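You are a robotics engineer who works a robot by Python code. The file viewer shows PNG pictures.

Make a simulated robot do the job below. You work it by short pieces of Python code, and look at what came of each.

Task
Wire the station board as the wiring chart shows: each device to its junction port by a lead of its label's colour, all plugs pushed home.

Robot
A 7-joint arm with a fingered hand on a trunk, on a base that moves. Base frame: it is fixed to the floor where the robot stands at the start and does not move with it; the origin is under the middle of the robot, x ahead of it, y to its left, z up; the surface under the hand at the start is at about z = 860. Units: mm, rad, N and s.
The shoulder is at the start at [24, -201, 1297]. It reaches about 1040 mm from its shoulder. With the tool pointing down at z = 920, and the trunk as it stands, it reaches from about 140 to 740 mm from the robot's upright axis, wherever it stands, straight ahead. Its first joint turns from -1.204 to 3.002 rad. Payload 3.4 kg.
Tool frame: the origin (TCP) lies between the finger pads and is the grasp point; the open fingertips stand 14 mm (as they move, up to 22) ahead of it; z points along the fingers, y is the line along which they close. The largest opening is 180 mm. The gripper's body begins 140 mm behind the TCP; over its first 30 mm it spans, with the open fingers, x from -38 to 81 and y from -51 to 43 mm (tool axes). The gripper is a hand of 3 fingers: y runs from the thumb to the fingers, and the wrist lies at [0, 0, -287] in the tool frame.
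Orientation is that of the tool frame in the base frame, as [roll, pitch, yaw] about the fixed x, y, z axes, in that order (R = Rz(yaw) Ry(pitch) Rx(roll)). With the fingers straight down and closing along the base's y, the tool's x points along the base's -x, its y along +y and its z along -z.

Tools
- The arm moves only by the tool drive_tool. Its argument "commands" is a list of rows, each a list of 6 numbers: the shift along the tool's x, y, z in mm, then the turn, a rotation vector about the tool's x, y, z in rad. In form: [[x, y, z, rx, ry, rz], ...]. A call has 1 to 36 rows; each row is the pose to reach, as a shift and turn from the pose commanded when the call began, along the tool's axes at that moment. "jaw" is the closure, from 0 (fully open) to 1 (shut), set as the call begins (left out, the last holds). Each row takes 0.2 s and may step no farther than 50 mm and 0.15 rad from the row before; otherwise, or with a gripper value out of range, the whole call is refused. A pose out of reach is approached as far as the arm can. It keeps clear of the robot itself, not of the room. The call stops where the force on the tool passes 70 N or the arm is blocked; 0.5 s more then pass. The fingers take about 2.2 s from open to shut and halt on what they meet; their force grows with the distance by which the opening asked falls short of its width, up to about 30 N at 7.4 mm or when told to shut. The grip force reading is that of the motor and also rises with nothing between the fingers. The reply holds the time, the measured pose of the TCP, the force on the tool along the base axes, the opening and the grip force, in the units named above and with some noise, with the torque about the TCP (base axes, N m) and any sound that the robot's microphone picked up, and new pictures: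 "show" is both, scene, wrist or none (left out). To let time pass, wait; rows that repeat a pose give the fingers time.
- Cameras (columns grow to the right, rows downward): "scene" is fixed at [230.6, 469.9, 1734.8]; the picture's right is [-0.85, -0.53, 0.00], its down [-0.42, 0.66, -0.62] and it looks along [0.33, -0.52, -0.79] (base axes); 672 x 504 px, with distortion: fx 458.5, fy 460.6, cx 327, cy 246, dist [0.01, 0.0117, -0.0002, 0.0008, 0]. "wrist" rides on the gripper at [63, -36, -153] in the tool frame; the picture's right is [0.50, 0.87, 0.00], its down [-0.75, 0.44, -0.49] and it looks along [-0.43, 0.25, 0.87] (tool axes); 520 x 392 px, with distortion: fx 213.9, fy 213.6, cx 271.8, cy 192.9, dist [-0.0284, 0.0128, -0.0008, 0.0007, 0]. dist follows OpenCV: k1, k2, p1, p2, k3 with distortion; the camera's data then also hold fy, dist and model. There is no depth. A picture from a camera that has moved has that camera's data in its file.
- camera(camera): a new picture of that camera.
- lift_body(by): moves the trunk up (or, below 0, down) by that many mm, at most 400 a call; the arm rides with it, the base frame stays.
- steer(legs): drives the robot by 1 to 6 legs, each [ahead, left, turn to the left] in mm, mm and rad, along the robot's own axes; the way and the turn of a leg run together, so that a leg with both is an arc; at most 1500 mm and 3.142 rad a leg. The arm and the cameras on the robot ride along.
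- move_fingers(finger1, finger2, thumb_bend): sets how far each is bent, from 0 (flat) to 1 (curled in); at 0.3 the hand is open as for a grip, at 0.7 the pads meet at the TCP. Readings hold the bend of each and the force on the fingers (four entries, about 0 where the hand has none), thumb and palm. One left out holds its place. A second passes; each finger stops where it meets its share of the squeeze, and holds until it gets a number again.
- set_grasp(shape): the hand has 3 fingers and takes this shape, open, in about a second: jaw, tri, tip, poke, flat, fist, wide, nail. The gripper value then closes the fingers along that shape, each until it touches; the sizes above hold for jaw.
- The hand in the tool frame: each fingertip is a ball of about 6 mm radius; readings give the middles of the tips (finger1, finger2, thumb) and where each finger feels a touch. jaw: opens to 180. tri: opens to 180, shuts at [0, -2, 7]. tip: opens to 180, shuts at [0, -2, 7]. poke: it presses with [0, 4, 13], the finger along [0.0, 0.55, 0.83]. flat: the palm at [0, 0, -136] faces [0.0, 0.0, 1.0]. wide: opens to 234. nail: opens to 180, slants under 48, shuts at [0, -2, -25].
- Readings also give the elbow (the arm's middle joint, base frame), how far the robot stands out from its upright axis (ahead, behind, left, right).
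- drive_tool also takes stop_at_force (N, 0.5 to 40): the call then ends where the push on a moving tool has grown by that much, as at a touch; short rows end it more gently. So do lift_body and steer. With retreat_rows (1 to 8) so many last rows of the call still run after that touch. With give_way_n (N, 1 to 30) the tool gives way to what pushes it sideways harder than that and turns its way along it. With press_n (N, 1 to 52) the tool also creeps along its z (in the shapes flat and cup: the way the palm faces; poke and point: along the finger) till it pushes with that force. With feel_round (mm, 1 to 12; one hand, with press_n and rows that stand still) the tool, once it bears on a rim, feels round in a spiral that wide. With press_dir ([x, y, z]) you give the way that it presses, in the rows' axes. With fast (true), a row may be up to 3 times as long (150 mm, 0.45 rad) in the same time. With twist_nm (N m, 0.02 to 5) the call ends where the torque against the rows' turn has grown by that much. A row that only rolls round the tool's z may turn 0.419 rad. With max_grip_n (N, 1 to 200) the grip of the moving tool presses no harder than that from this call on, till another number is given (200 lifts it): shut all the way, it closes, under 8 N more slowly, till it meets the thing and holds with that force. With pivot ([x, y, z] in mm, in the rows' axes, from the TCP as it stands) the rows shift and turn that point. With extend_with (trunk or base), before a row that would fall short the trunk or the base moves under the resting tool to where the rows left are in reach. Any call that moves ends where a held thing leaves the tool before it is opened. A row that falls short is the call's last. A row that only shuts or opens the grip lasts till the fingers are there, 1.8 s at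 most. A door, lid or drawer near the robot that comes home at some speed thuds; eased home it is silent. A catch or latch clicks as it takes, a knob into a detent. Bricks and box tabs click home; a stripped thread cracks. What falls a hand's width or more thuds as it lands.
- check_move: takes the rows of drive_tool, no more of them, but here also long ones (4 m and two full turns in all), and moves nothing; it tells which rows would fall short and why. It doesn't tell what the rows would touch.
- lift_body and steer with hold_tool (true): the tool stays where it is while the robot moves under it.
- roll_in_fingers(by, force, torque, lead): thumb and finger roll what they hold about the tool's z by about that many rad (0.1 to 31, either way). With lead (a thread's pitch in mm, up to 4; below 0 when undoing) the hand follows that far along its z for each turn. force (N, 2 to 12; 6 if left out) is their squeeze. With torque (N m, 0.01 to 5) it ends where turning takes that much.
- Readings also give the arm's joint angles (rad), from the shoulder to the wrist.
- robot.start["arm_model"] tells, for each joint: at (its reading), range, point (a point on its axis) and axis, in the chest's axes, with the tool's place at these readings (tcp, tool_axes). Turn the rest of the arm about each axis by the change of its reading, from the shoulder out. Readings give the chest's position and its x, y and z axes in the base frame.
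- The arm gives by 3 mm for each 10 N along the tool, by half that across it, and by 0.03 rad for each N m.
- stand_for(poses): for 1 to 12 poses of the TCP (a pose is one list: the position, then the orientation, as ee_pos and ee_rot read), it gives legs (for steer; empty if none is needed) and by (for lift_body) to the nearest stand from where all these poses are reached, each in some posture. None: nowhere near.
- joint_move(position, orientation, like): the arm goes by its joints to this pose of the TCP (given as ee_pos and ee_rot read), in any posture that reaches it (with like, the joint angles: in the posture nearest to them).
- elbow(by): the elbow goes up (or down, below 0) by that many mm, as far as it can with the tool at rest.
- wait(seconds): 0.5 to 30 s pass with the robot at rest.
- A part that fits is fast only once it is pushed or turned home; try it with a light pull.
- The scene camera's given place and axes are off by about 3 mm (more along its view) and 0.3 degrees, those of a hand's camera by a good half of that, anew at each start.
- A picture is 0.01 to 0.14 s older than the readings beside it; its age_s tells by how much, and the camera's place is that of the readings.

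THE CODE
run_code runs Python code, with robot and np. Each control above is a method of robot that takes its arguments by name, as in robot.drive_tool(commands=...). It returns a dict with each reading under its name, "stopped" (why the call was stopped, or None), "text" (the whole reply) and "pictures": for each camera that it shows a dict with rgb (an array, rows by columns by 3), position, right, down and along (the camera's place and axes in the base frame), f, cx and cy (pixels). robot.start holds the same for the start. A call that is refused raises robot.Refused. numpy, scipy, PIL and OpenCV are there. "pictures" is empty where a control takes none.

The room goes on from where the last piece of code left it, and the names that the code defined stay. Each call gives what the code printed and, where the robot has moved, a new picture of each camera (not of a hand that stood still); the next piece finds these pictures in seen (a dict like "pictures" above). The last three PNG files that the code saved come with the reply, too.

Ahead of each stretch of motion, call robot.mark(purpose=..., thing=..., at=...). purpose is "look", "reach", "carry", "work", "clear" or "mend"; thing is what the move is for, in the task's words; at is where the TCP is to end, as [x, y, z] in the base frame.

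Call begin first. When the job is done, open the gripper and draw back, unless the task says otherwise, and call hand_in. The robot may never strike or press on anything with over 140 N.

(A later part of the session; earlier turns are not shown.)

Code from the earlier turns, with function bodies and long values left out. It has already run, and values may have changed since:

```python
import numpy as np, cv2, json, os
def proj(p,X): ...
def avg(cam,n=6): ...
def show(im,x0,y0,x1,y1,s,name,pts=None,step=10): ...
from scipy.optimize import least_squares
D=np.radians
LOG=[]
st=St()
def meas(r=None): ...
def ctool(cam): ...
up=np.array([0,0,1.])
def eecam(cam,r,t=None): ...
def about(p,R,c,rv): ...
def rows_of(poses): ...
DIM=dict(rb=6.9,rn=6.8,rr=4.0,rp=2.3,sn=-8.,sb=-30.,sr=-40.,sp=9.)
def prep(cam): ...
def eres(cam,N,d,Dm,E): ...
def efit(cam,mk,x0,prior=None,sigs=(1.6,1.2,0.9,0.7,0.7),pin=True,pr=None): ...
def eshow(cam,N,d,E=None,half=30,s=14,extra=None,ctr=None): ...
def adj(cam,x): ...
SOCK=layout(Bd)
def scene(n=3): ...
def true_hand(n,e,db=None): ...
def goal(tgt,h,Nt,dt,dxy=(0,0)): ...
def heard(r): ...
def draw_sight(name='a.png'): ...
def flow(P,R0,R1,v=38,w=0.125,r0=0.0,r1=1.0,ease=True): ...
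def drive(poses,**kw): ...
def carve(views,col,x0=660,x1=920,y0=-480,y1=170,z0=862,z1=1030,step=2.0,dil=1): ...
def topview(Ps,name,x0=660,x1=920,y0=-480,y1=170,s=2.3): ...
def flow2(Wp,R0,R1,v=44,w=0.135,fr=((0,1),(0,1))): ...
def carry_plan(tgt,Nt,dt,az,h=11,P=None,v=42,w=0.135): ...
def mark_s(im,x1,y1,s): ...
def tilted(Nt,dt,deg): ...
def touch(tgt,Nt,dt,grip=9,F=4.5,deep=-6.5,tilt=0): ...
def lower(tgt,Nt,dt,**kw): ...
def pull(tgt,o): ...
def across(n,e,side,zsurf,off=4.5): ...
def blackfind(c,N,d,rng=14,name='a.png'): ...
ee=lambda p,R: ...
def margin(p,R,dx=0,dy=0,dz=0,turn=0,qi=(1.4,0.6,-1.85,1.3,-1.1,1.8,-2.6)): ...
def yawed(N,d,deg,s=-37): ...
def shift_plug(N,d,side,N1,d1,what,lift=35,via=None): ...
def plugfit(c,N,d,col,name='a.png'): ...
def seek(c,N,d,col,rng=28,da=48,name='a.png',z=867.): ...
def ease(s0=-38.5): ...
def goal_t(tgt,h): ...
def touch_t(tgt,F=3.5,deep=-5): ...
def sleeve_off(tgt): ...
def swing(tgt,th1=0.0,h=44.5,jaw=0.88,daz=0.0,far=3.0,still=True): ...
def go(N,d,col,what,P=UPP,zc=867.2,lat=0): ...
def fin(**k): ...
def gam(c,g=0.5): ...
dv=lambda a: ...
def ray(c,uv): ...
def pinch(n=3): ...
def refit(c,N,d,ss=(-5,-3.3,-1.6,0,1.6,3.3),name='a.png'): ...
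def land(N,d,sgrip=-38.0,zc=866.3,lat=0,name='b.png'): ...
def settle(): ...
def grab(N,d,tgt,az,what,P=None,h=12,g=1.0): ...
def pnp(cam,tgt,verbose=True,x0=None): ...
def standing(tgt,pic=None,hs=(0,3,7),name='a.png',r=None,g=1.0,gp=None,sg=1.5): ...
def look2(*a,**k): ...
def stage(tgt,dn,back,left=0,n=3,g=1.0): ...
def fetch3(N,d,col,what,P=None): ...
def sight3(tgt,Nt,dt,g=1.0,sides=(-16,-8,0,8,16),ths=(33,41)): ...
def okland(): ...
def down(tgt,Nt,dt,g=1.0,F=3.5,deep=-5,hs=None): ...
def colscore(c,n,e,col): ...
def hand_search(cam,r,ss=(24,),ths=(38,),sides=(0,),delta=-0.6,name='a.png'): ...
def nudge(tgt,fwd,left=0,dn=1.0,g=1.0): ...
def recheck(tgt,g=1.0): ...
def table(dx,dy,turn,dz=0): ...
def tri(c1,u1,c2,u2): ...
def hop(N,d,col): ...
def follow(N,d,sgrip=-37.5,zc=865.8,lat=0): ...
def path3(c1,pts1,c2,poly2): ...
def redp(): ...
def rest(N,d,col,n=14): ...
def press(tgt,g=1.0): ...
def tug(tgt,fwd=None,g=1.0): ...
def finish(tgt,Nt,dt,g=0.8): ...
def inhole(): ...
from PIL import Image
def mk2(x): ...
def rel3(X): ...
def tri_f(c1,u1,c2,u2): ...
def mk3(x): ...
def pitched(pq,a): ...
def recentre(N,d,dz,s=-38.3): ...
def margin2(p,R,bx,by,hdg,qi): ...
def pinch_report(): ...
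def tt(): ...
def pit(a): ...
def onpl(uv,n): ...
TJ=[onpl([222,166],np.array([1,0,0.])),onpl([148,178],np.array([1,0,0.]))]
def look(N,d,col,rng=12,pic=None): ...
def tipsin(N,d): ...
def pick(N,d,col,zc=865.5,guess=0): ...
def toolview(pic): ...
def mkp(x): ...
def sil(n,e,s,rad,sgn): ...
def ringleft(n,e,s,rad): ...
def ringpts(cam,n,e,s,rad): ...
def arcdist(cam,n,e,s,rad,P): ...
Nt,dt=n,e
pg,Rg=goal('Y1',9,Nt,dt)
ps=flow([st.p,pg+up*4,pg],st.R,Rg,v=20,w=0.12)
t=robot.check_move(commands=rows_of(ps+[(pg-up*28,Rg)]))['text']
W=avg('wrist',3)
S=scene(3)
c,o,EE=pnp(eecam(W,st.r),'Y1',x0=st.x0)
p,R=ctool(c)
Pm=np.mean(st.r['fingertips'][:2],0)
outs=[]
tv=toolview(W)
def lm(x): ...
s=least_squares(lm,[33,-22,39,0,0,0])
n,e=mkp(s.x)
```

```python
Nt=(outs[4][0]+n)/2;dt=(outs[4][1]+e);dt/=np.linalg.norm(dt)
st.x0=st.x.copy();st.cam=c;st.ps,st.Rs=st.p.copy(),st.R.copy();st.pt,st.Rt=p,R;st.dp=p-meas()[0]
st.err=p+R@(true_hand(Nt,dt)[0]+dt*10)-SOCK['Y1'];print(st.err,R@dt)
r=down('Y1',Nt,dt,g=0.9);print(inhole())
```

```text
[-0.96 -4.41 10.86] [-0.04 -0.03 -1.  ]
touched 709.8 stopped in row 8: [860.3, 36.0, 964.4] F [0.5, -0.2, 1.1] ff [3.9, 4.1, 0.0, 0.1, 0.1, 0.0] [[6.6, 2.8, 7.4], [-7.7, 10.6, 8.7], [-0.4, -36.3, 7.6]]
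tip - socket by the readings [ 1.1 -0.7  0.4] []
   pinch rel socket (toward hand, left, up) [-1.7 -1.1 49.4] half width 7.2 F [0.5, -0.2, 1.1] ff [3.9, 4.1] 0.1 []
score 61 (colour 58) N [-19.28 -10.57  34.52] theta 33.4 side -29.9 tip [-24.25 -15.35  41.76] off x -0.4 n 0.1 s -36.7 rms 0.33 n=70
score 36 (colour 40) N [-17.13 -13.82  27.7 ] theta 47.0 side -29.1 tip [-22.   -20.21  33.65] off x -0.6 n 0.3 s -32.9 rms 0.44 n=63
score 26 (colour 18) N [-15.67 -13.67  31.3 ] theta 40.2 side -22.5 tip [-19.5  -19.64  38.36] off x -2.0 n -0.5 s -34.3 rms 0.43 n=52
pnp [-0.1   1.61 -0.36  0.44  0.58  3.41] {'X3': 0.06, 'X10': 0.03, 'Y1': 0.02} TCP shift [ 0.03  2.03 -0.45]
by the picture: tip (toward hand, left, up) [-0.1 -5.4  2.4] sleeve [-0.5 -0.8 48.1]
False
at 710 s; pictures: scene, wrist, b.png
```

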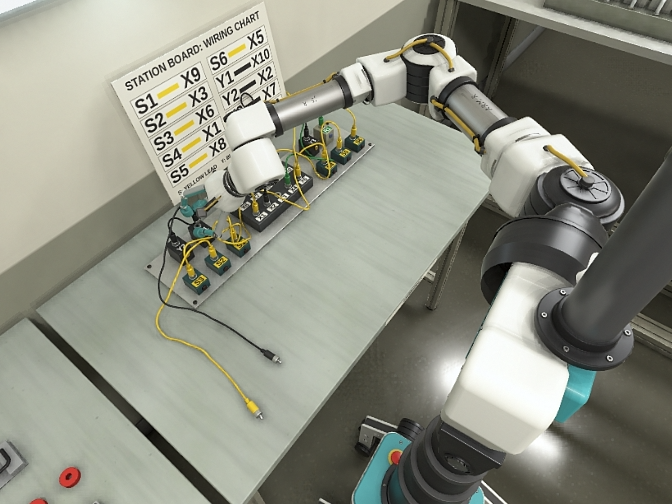

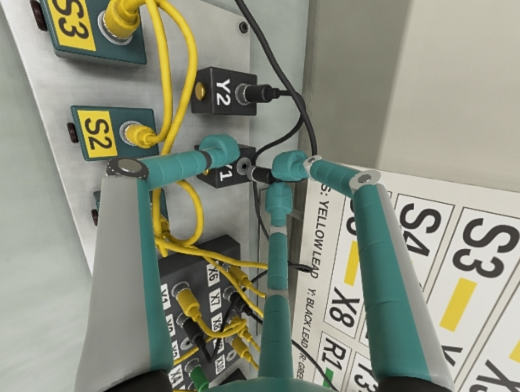

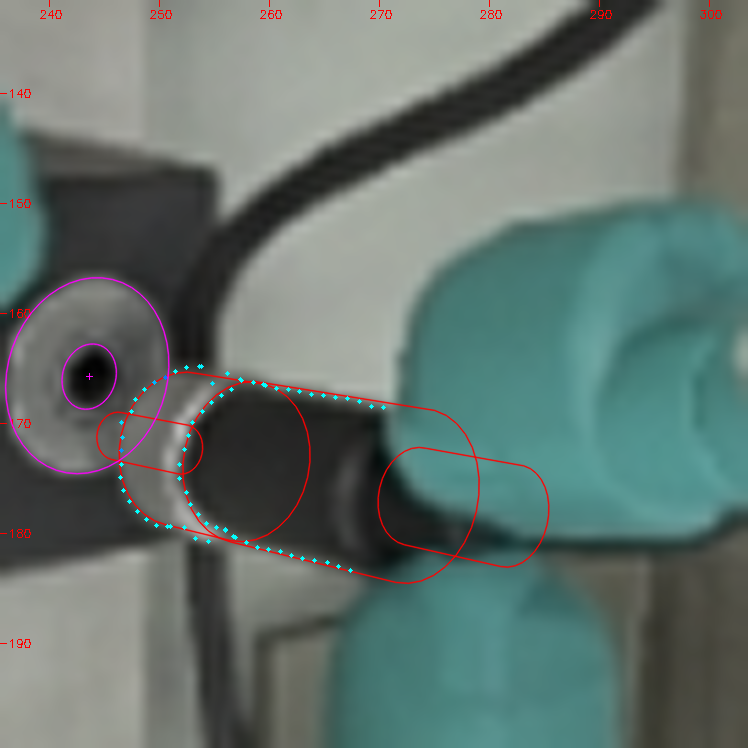

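```python
cS,p,R,n,e,n2,E,_,_=st.sv2;Nt,dt=n,e
err=st.tip2.copy();print(err,(R@e).round(2))
p0,R0=st.p.copy(),st.R.copy();sh=-err*[1,1,0]
r=drive([(p0+up*3.5+sh*0.3,R0),(p0+up*3.5+sh,R0)],show='wrist');print(r['time'],r['ee_pos'],r['force'],r['finger forces'][:2],r['fingertips'][:2])
def resight(tgt,Nt,dt,g=0.9,name='a.png',W=None):
    global Pm
    W=W if W is not None else st.r['pictures']['wrist'];Pm=np.mean(st.r['fingertips'][:2],0);tv=toolview(gam(W,g));pr=prep(tv);th=np.degrees(np.arctan2(-dt[1],dt[2]));sd=np.degrees(np.arcsin(dt[0]));s0=(Nt-Pm)@dt;best=[]
    for a,b in ((0,0),(0,-3),(0,3),(3,0),(-2,0)):
        (n,e),x,E,rms=efit(tv,mkp,[th+a,sd+b,s0,-0.5,0.2],prior=lambda x:np.r_[(x[0]-th)/5,(x[2]-s0)/1.0,x[3]/1.2,(x[4])/0.9],pin=False,pr=pr,sigs=(1.5,1.1,0.8))
        res=np.abs(eres(tv,n,e,DIM,E))/np.sqrt(E[3]);best.append(((E[3]*np.exp(-(res/0.45)**2)).sum(),n,e,E,x))
    best.sort(key=lambda b:-b[0]);sc,n,e,E,x=best[0]
    c,o,EE=pnp(eecam(W,st.r),tgt,x0=st.x0);p,R=ctool(c);n2=true_hand(n,e)[0];st.cam=c;st.err=p+R@(n2+e*10)-SOCK[tgt];st.sl_=p+R@(n2-e*36)-SOCK[tgt]
    print('score %.0f'%sc,np.round(x,1),'tip',st.err.round(1),'sleeve',st.sl_.round(1))
    st.ps,st.Rs=st.p.copy(),st.R.copy();st.pt,st.Rt=p,R;st.dp=p-meas()[0];st.sv=(gam(c,0.7),p,R,n,e,n2,E,tgt,{'pictures':{}});draw_sight(name);return n,e
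Nt,dt=resight('Y1',Nt,dt)
```

```text
[ 0.85 -5.36  2.38] [ 0.01 -0.1  -0.99]
710.7 [859.1, 41.5, 966.9] [0.2, -1.1, -0.2] [2.9, 4.0] [[4.6, 1.4, 6.4], [-8.6, 11.1, 9.4]]
pnp [ 0.32  1.7  -0.14  0.86 -0.26  3.84] {'X3': 0.08, 'X10': 0.04, 'Y1': 0.02} TCP shift [ 0.57  2.21 -0.17]
score 36 [ 33.6 -32.8  35.9   0.2   0.5] tip [-1.2 -2.2  5.5] sleeve [-0.4  4.6 51. ]
at 711 s; pictures: scene, wrist, a.png
```

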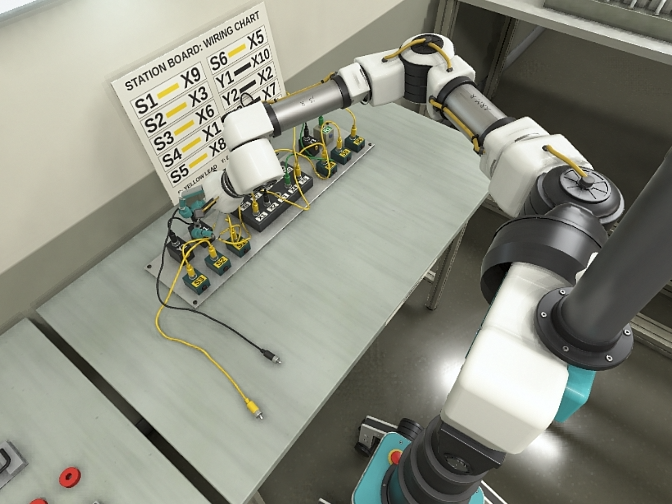

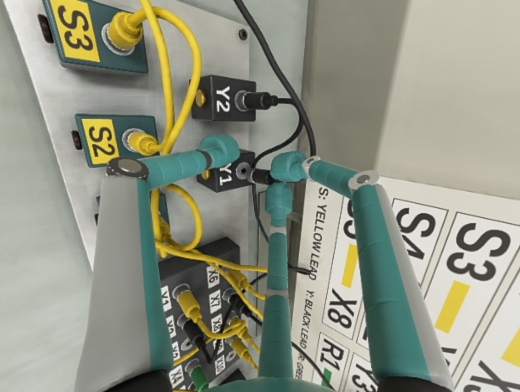

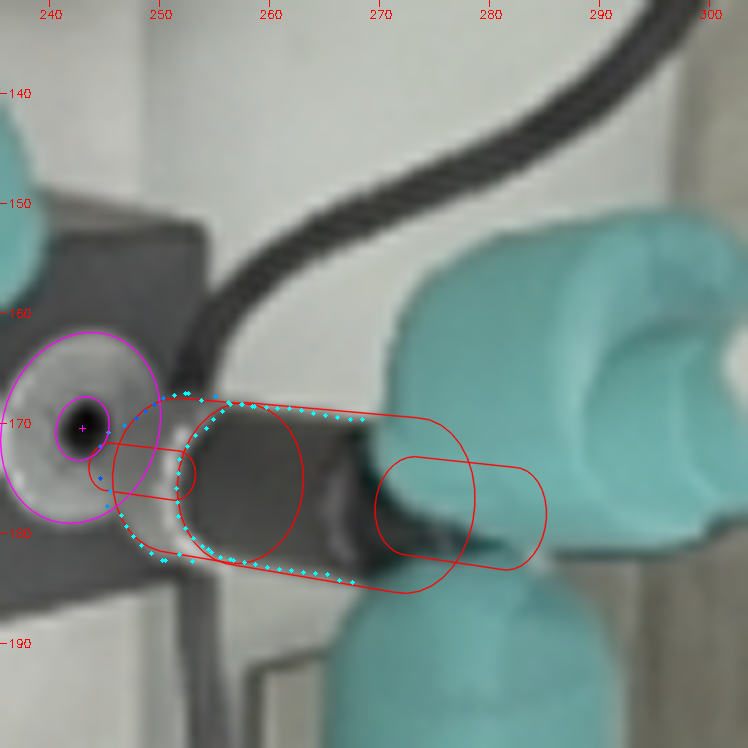

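```python
p0,R0=st.p.copy(),st.R.copy();sh=np.array([0.9,3.0,0])
r=drive([(p0+sh-up*h,R0) for h in (1.5,3.2,4.8,6.3,8.0,9.5)],stop_at_force=3.0,show='wrist');print(r['time'],r['stopped'] and r['stopped'][:20],r['ee_pos'],r['force'],r['finger forces'][:2],r['fingertips'][:2],r.get('touch'))
Nt,dt=resight('Y1',Nt,dt)
```

```text
712.5 stopped in row 6: th [859.2, 44.4, 965.8] [-0.4, 0.3, 1.2] [3.3, 3.9] [[4.6, 1.4, 6.4], [-8.5, 11.7, 9.0]] [[0.8, 3.7, 9.1], [-5.3, 9.5, 10.3], None]
no rings
score 34 [ 33.3 -34.8  36.1   0.5   1.4] tip [ 0.  -1.8  4.9] sleeve [ 1.2  6.4 50.1]
at 712 s; pictures: scene, wrist, a.png
```

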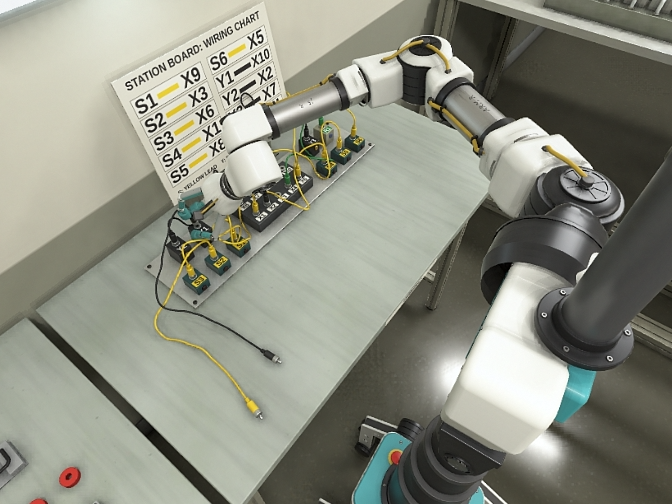

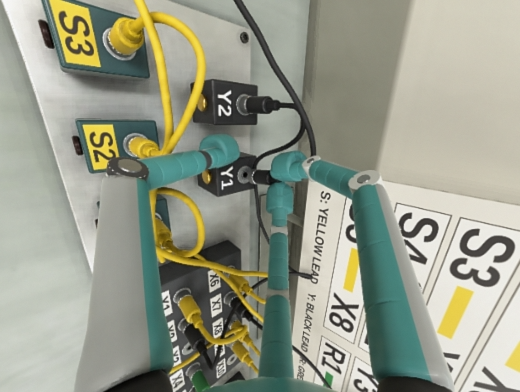

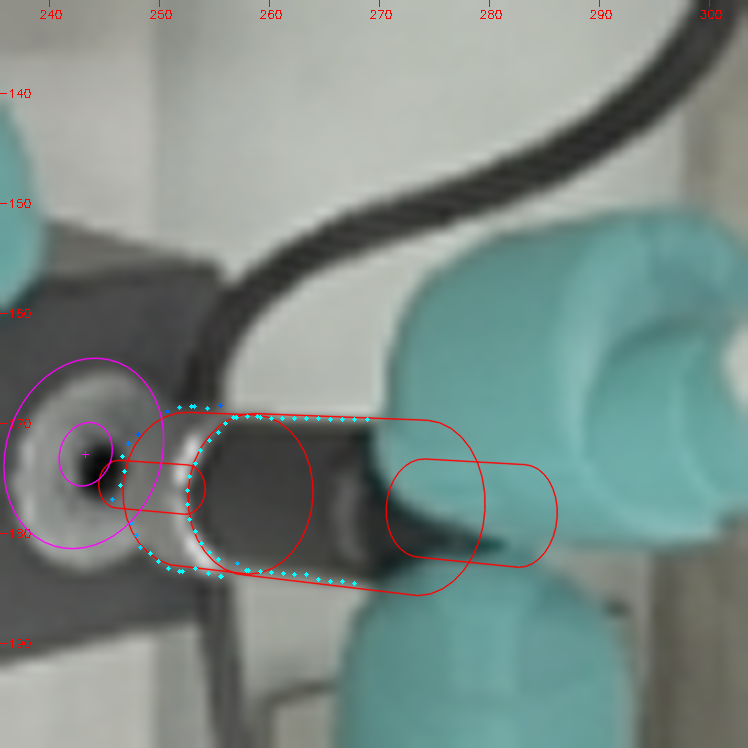

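```python
W=avg('wrist',3);S=scene(3)
c0=adj(eecam(W,st.r),st.x0);u=np.array([244.4,174.2]);print(proj(c0,SOCK['Y1']))
x0=st.x0.copy();s_=least_squares(lambda x:np.r_[(proj(adj(eecam(W,st.r),x),SOCK['Y1'])-u)/0.1,(x-x0)/np.array([1.3,1.3,1.3,4,4,4])],x0);st.x0=s_.x
Nt,dt=resight('Y1',Nt,dt,W=W,name='c.png');p,R=st.pt,st.Rt
Image.fromarray(np.hstack([show(np.uint8(gam(W,0.7)['rgb']),230,150,285,205,14,None),eshow(gam(S,0.8),p+R@true_hand(Nt,dt)[0],R@dt,None,half=15,s=25,extra=[proj(S,SOCK['Y1'])],ctr=np.array([195,220]))[:750].repeat(1,0) if False else show(np.uint8(gam(S,0.7)['rgb']),178,200,213,235,22,None,pts=proj(S,[SOCK['Y1']]+[p+R@(true_hand(Nt,dt)[0]+dt*k) for k in (10,0,-9.3,-30.3)]))])).save('b.png')
print(st.r['text'])
pm,Rm_=meas()
for nm,x in (('th1',(0,-48,-22)),('th2',(0,-72,-72)),('f2a',(-33,19,-23)),('f2b',(-55,32,-68)),('f1b',(55,32,-68))):print(nm,(pm+Rm_@np.array(x)).round(0))
```

```text
[243.31 172.81]
pnp [ 0.49  1.81 -1.43  2.53 -0.19  5.62] {'X3': 0.09, 'X10': 0.04, 'Y1': 0.02} TCP shift [ 0.84  2.7  -1.55]
score 34 [ 32.8 -34.9  36.    0.6   1.2] tip [-0.1 -0.5  3.5] sleeve [ 0.9  7.9 48.7]
time: 712.5
ee_pos: [859.2, 44.4, 965.8]
ee_rot: [2.509, -0.43, 1.187]
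force: [-0.4, 0.3, 1.2]
moment: [0.03, 0.01, 0.01]
opening: 24.5
grip_force: 3.6
shape: fingers
bend: [0.7, 0.67, 0.57]
finger forces: [3.3, 3.9, 0.0, 0.0, 0.1, 0.0]
fingertips: [[4.6, 1.4, 6.4], [-8.5, 11.7, 9.0], [-0.4, -36.3, 7.6]]
touch: [[0.8, 3.7, 9.1], [-5.3, 9.5, 10.3], -]
joint angles: [1.602, 0.702, -1.721, 1.705, -2.248, 0.997, -1.377]
elbow: [489.7, -279.4, 1270.3]
joints allow a turn about the tool's z of: [5.236, -2.094]
trunk travel left (down, up): [-378.0, 164.0]
robot x, y, heading: [156.4, 149.3, -0.015]
stands out: [729.0, 282.0, 266.0, 506.0]
chest position: [164.7, 146.1, 1271.7]
chest axes: [[0.9996, -0.0102, -0.0256], [0.0103, 0.9999, 0.0039], [0.0256, -0.0041, 0.9997]]
stopped in row 6: the force on the tool changed by as much as was asked; the commanded pose now lies on the row's line, as far along as the tool got
th1 [813.  68. 956.]
th2 [763.  76. 980.]
f2a [845.   4. 979.]
f2b [ 816.  -25. 1010.]
f1b [ 853.   68. 1056.]
at 712 s; pictures: c.png, b.png
```

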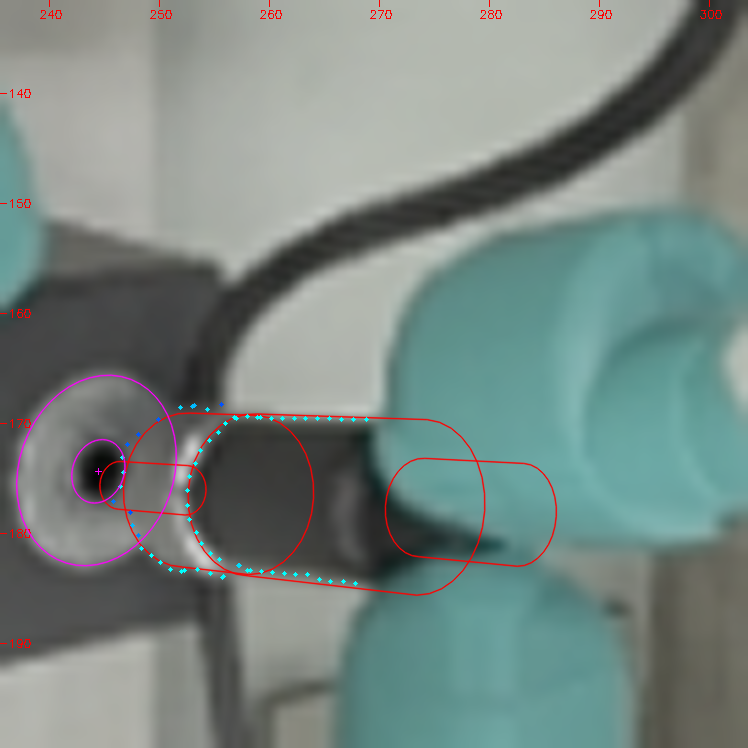

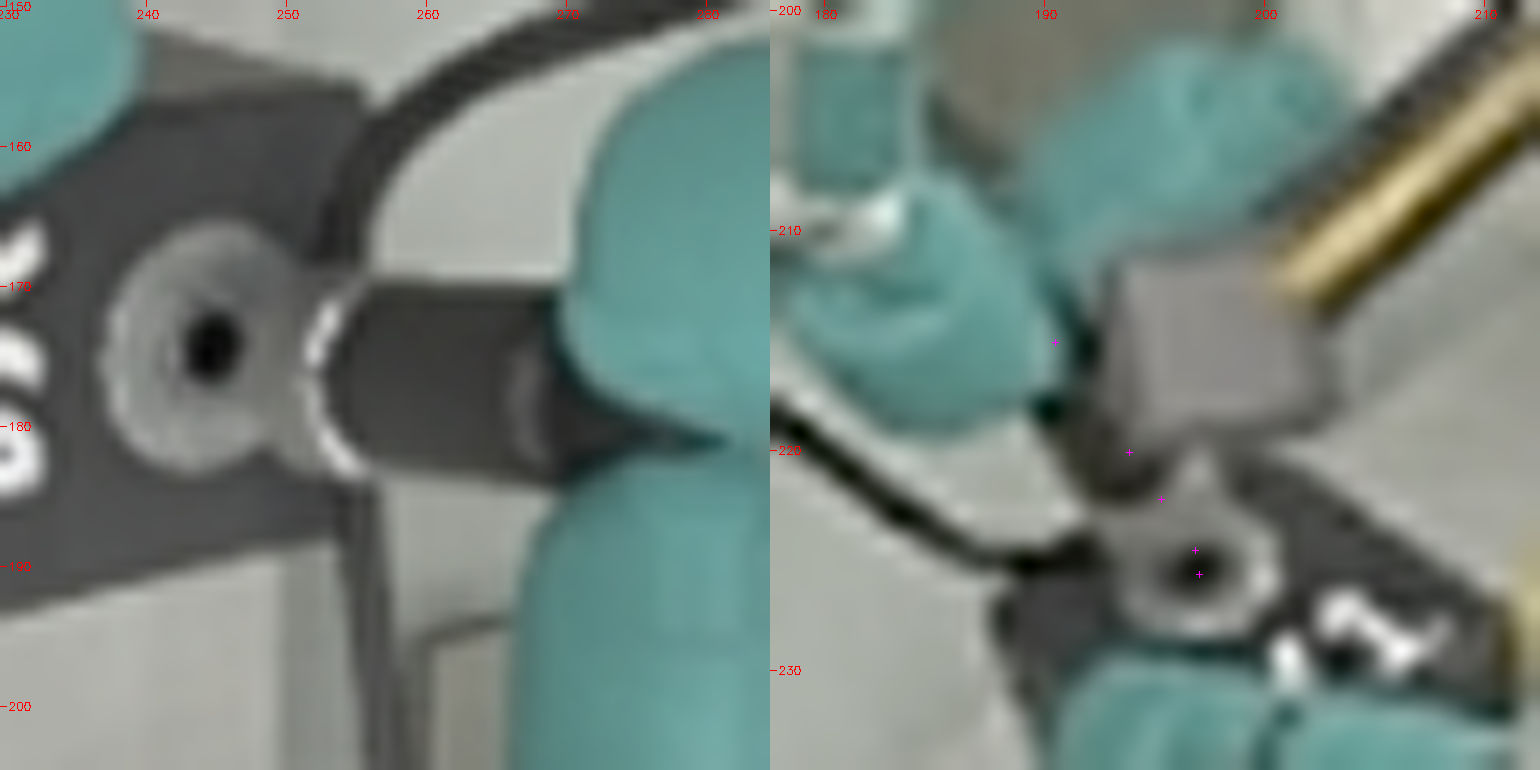

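```python
print([(L['time'],L['force'],L['moment']) for L in LOG[-6:]])
tipw=SOCK['Y1']+st.err;p,R=meas();st.p,st.R=p,R;cc=tipw-st.dp
ps=[about(p+up*1.0,R,cc,np.array([0,0,D(a)])) for a in (5,11,15,16)]
print([(ps[-1][0]+ps[-1][1]@np.array(x)).round(0) for x in ((0,-48,-22),(0,-72,-72),(-33,19,-23),(-55,32,-68))])
t=robot.check_move(commands=rows_of(ps+[(ps[-1][0]-up*25,ps[-1][1])]))['text'];print(t)
if 'every row is in reach' in t:
    r=drive(ps,show='wrist');st.az=D(-24);print(r['time'],r['ee_pos'],r['force'],r['moment'],r['finger forces'][:2],r['fingertips'][:2])
    W=avg('wrist',2);S=scene(2);Nt,dt=resight('Y1',Nt,dt,W=W,name='c.png');p,R=st.pt,st.Rt
    Image.fromarray(np.hstack([show(np.uint8(gam(W,0.7)['rgb']),230,150,285,205,14,None),show(np.uint8(gam(S,0.7)['rgb']),178,200,213,235,22,None,pts=proj(S,[SOCK['Y1']]+[p+R@(true_hand(Nt,dt)[0]+dt*k) for k in (10,0,-9.3,-30.3)]))])).save('b.png')
```

```text
[(703.8, [0.4, -0.1, -0.1], [0.01, -0.03, -0.04]), (706.3, [0.4, 0.0, -0.6], [-0.02, 0.02, 0.0]), (707.4, [-0.8, -0.4, -0.4], [-0.03, 0.01, 0.0]), (709.8, [0.5, -0.2, 1.1], [-0.01, 0.05, 0.02]), (710.7, [0.2, -1.1, -0.2], [-0.03, 0.02, 0.0]), (712.5, [-0.4, 0.3, 1.2], [0.03, 0.01, 0.01])]
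[array([805.,  51., 957.]), array([755.,  45., 981.]), array([853.,  -1., 980.]), array([ 833.,  -38., 1011.])]
every row is in reach
fingertips at the last pose, as now bent (base frame): [[862.0, 47.0, 939.0], [870.0, 32.0, 937.0], [832.0, 55.0, 915.0]]
713.7 [855.3, 40.6, 965.9] [0.5, 0.4, -0.2] [0.0, 0.0, -0.01] [3.2, 3.6] [[4.0, 0.4, 5.7], [-9.1, 11.2, 8.8]]
pnp [ 0.63  1.3  -0.42  1.6  -1.33  3.2 ] {'Y1': 0.01} TCP shift [ 0.88  1.87 -0.3 ]
score 40 [ 34.4 -34.   35.6   0.5   0.3] tip [-3.3 -1.3  4.7] sleeve [-3.8  6.2 50.1]
at 714 s; pictures: scene, wrist, c.png, b.png
```

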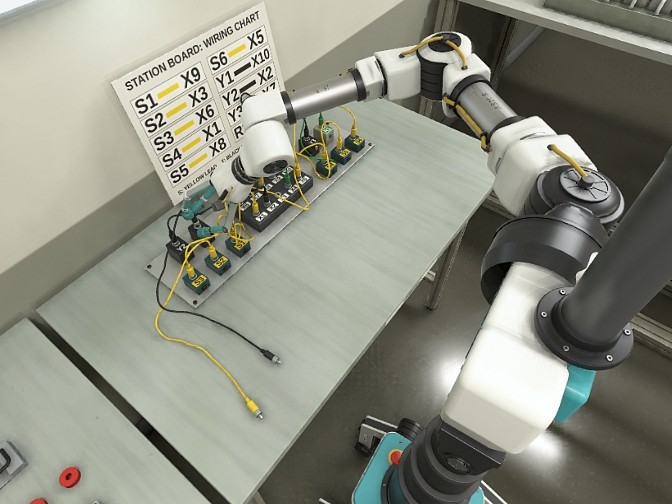

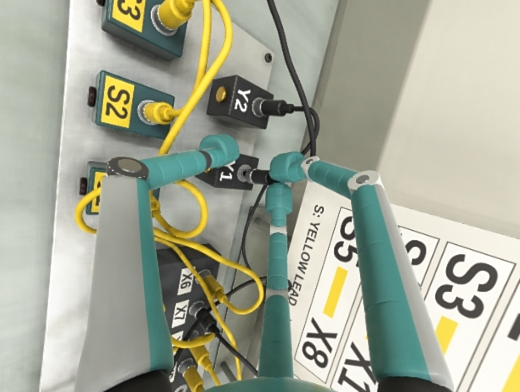

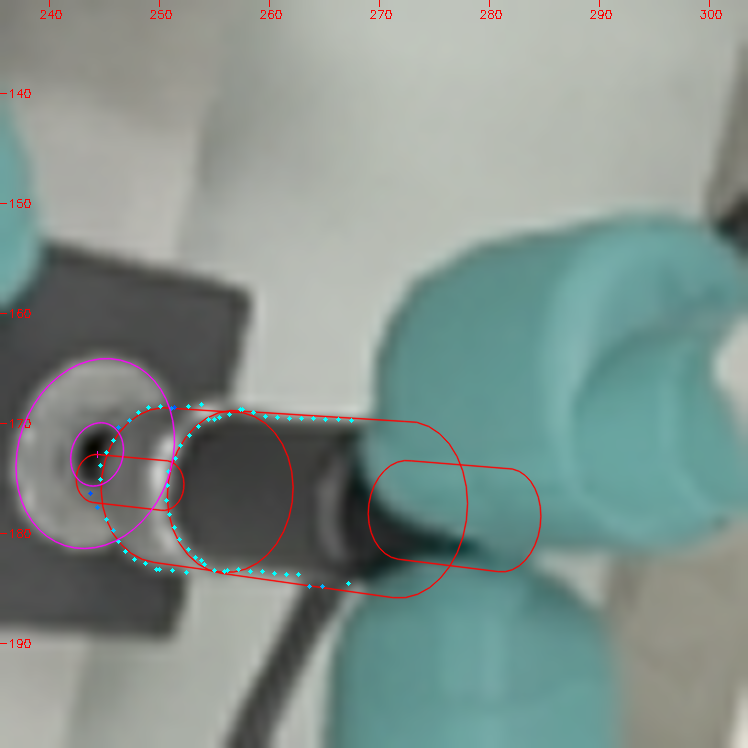

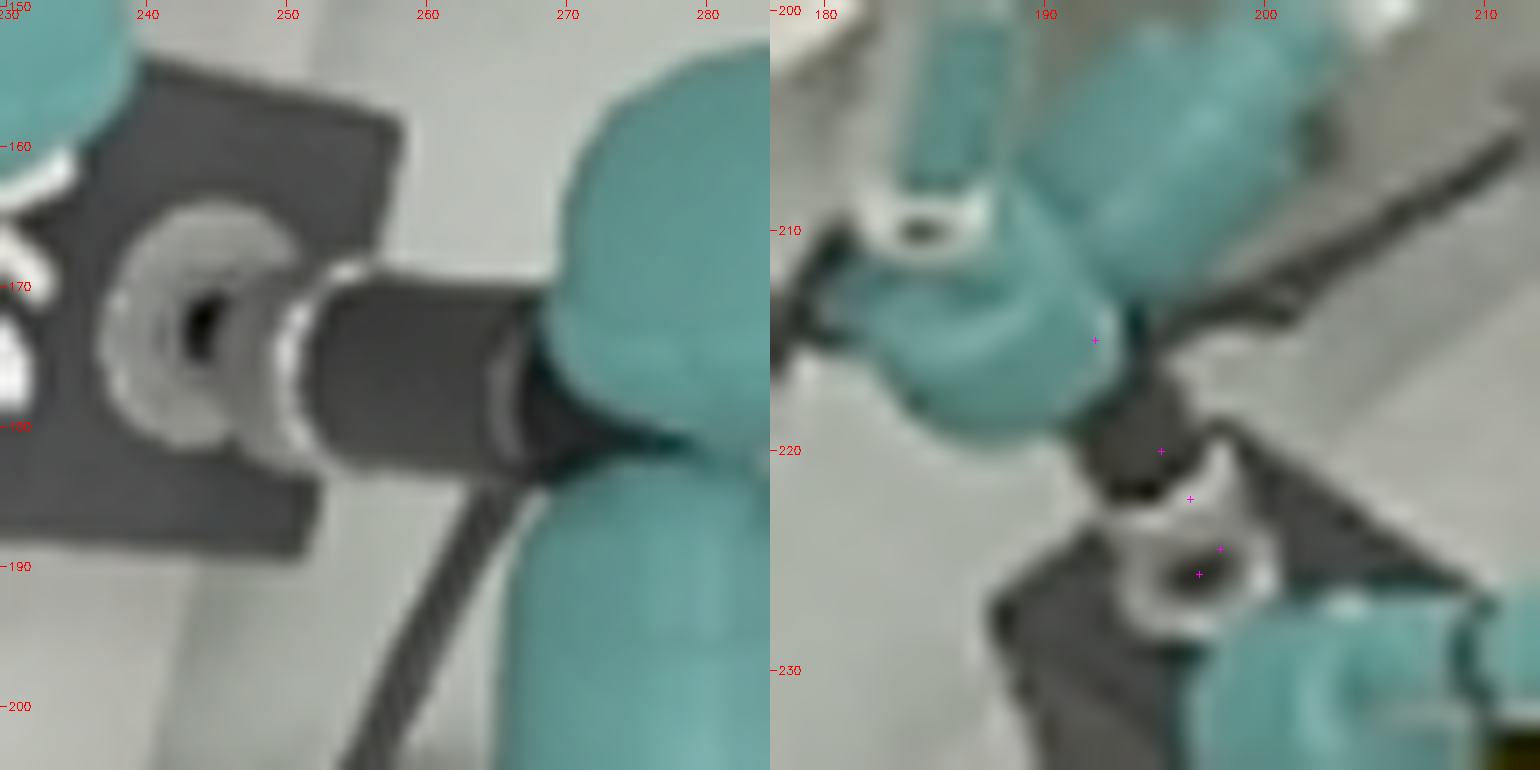

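```python
c=st.cam;Lw=SOCK['Y1']-c['position'];Lw/=np.linalg.norm(Lw);err=st.err.copy();print(Lw,err,err+Lw*4)
e_t=err+Lw*4.0
p0,R0=st.p.copy(),st.R.copy();g0=p0-e_t
ps=[(g0+up*1.8-Lw*0.5,R0),(g0+up*0.6,R0),(g0-up*1.0,R0),(g0-up*2.8,R0),(g0-up*4.6,R0)]
r=drive(ps,show='wrist');print(r['time'],r['ee_pos'],r['force'],r['moment'],r['finger forces'][:2],r['fingertips'][:2])
W=avg('wrist',2);S=scene(2);Nt,dt=resight('Y1',Nt,dt,W=W,name='c.png');p,R=st.pt,st.Rt
Image.fromarray(np.hstack([show(np.uint8(gam(W,0.7)['rgb']),230,150,285,205,14,None),show(np.uint8(gam(S,0.7)['rgb']),178,200,213,235,22,None,pts=proj(S,[SOCK['Y1']]+[p+R@(true_hand(Nt,dt)[0]+dt*k) for k in (10,0,-9.3,-30.3)]))])).save('b.png')
```

```text
[ 0.6  -0.16 -0.79] [-3.31 -1.26  4.73] [-0.92 -1.9   1.59]
715.1 [856.9, 42.9, 961.8] [0.6, 1.2, 3.1] [0.03, -0.02, 0.03] [4.3, 3.4] [[5.4, 1.2, 7.1], [-8.4, 12.3, 9.7]]
pnp [ 0.68  1.63 -0.42  2.03 -1.37  3.51] {'Y1': 0.01} TCP shift [ 0.94  2.29 -0.31]
score 54 [ 12.5 -31.5  41.   -2.   -5.3] tip [10.6 -0.5 -3.2] sleeve [-4.7  7.9 39.4]
at 715 s; pictures: scene, wrist, c.png, b.png
```

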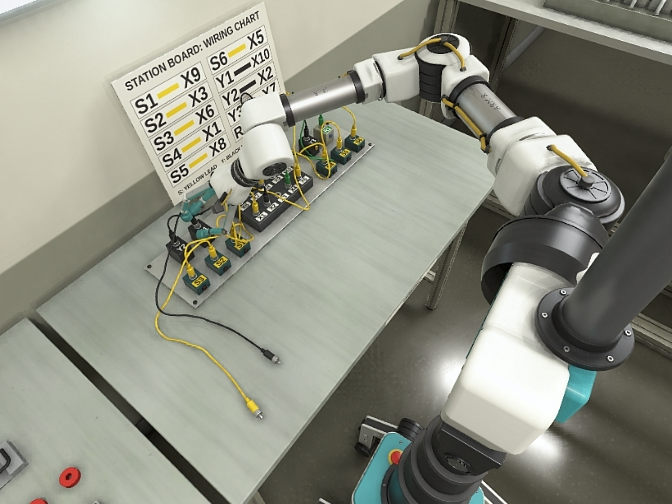

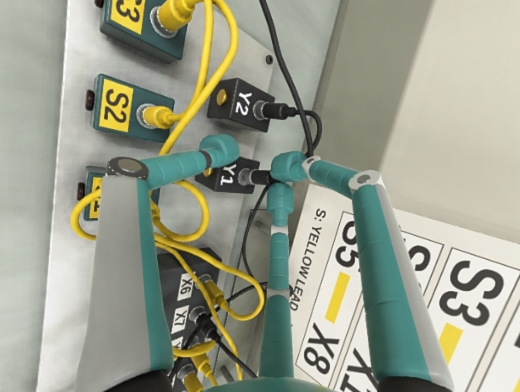

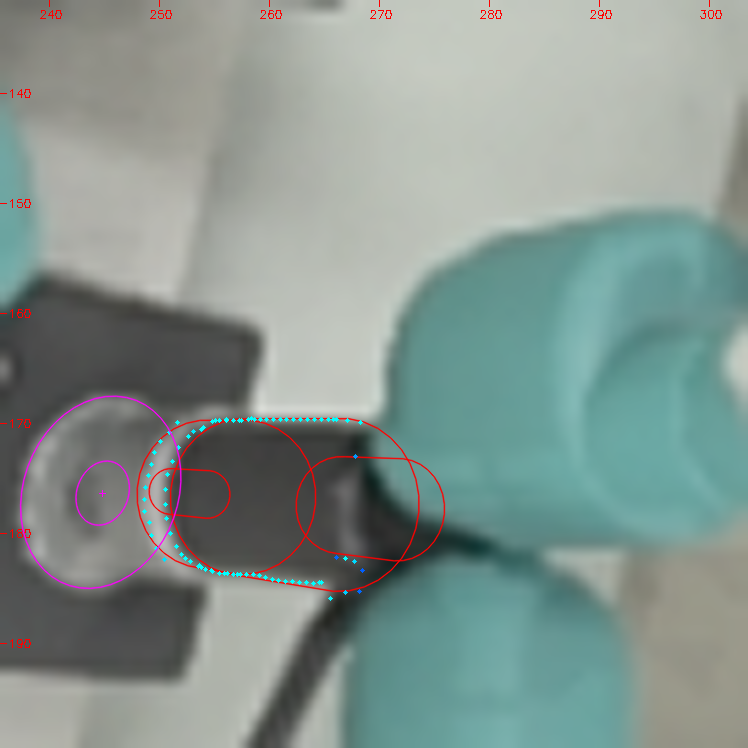

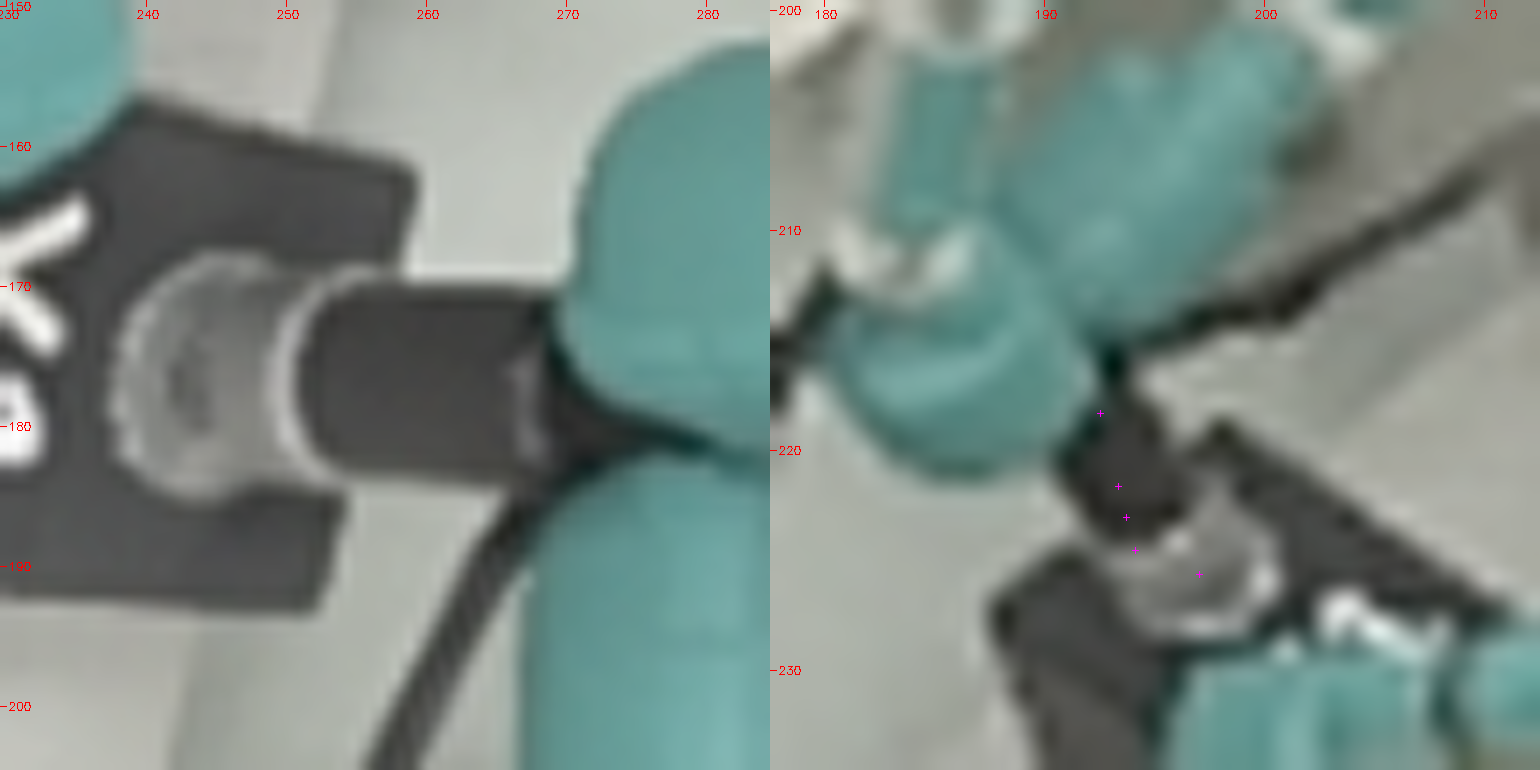

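```python
c=st.cam;M=SOCK['Y1']
def two(c,S,M,uw,us,s0=None):
    du=proj(S,M)-np.array(s0) if s0 is not None else 0
    f=least_squares(lambda X:np.r_[(proj(c,X)-uw)/0.4,(proj(S,X)-du-us)/0.3],M+up*15);return (f.x-M).round(1),f.fun.round(1)
print('nut boundary',two(c,S,M,[256.6,176.7],[193.7,221.7],[196.85,225.6]))
pm,Rm_=meas();T=np.array(st.r['fingertips'][:2]);print('tips',(st.pt+T@st.Rt.T-M).round(1),'touch',(st.pt+np.array(st.r['touch'][:2])@st.Rt.T-M).round(1))
gp,sl=standing('Y1',pic=W,hs=(6.7,),gp=6.7,g=0.9,name='a.png')
```

```text
nut boundary (array([ 2. ,  3.3, 15.7]), array([0.2, 0.1, 0.2, 0.2]))
tips [[-6.9 17.4 48.4]
 [ 2.   2.  46.7]] touch [[-5.3 12.2 47.1]
 [ 0.9  6.8 45.9]]
pnp [ 0.68  1.63 -0.42  2.03 -1.37  3.51] {'Y1': 0.01} TCP shift [ 0.94  2.29 -0.31]
score 37 gap 6.8 rms 0.39 sleeve (toward hand, left, up) [-5.9  6.7 41.8]
at 715 s; pictures: a.png
```

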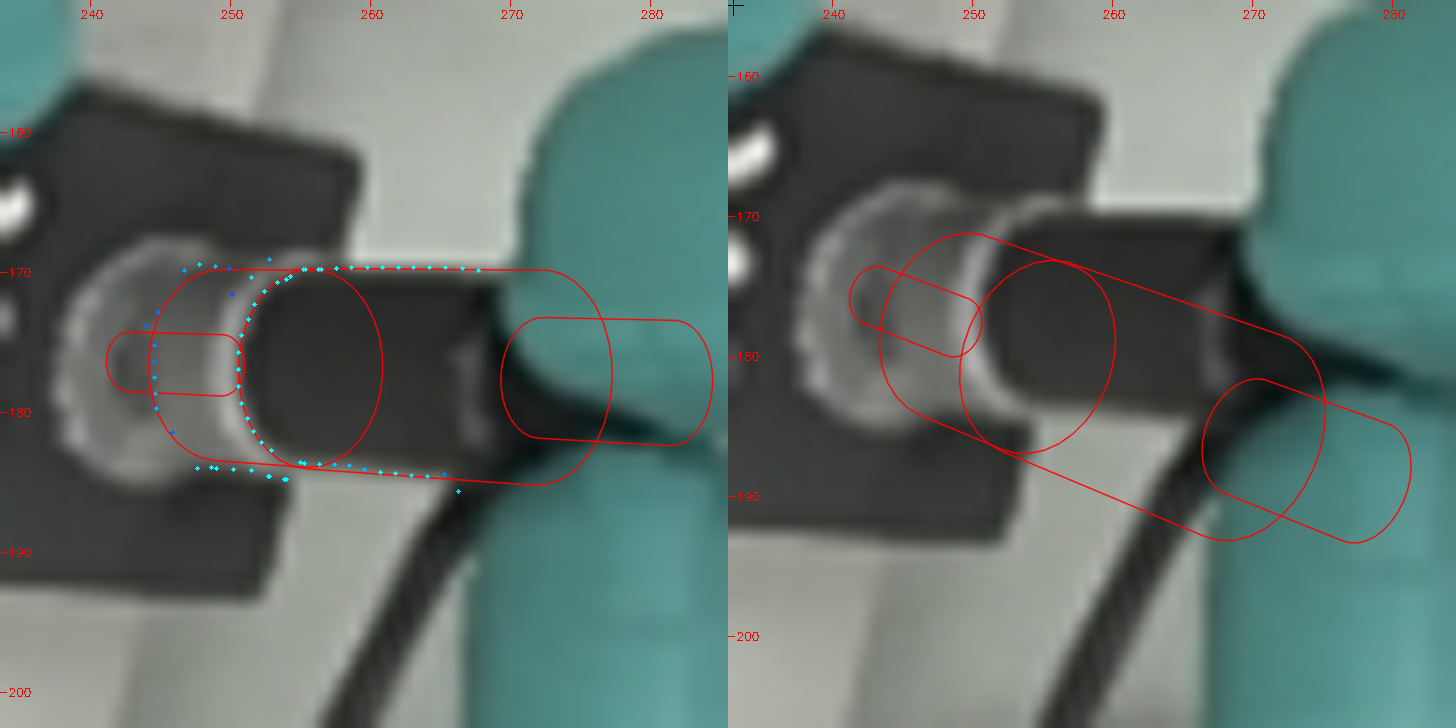

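```python
def state(tgt,gp=5.5,g=0.9,Sbox=(178,200)):
    r=st.r;print(r['time'],r['ee_pos'],'F',r['force'],'ff',r['finger forces'][:2],r['fingertips'][:2],heard(r))
    W=avg('wrist',2);S=scene(2);M=SOCK[tgt];gp,sl=standing(tgt,pic=W,hs=(gp,),gp=gp,sg=2,g=g,name='a.png');c=st.cam;p,R=ctool(c);st.dp=p-meas()[0]
    T=np.array(r['fingertips'][:2]);print('tips',(p+T@R.T-M).round(1).tolist(),'touch',(p+np.array(r['touch'][:2])@R.T-M).round(1).tolist() if r.get('touch') and r['touch'][0] and r['touch'][1] else None)
    pts=[M]+[M+up*(gp+k) for k in (0,9.3,30.3,41.2)];u=proj(c,M+up*25).astype(int);v=proj(S,M+up*20).astype(int)
    Image.fromarray(np.hstack([show(np.uint8(gam(W,0.7)['rgb']),u[0]-28,u[1]-28,u[0]+27,u[1]+27,14,None,pts=proj(c,pts)),show(np.uint8(gam(S,0.7)['rgb']),v[0]-17,v[1]-17,v[0]+18,v[1]+18,22,None,pts=proj(S,pts))])).save('b.png');return c,S
p0,R0=st.p.copy(),st.R.copy();sh=np.array([-1.5,-8.0,-1.6])
robot.mark(purpose='work',thing='stand the plug upright in Y1',at=[float(v) for v in p0+sh])
r=drive([(p0+sh*a,R0) for a in (.3,.62,.88,1)]);c,S=state('Y1')
```

```text
716.3 [856.4, 34.6, 960.0] F [-0.2, 1.5, 2.5] ff [4.3, 2.9] [[2.4, 0.9, 6.1], [-6.6, 12.2, 9.0]] []
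pnp [-0.47  1.55 -1.25  2.2   1.39  3.11] {'Y1': 0.01} TCP shift [-0.55  2.18 -1.48]
score 34 gap 5.5 rms 0.35 sleeve (toward hand, left, up) [-5.8 -0.4 41.1]
tips [[-10.0, 6.1, 44.7], [-0.3, -5.0, 44.9]] touch [[-3.1, 5.3, 40.9], [0.4, -0.7, 42.0]]
at 716 s; pictures: scene, wrist, a.png, b.png
```

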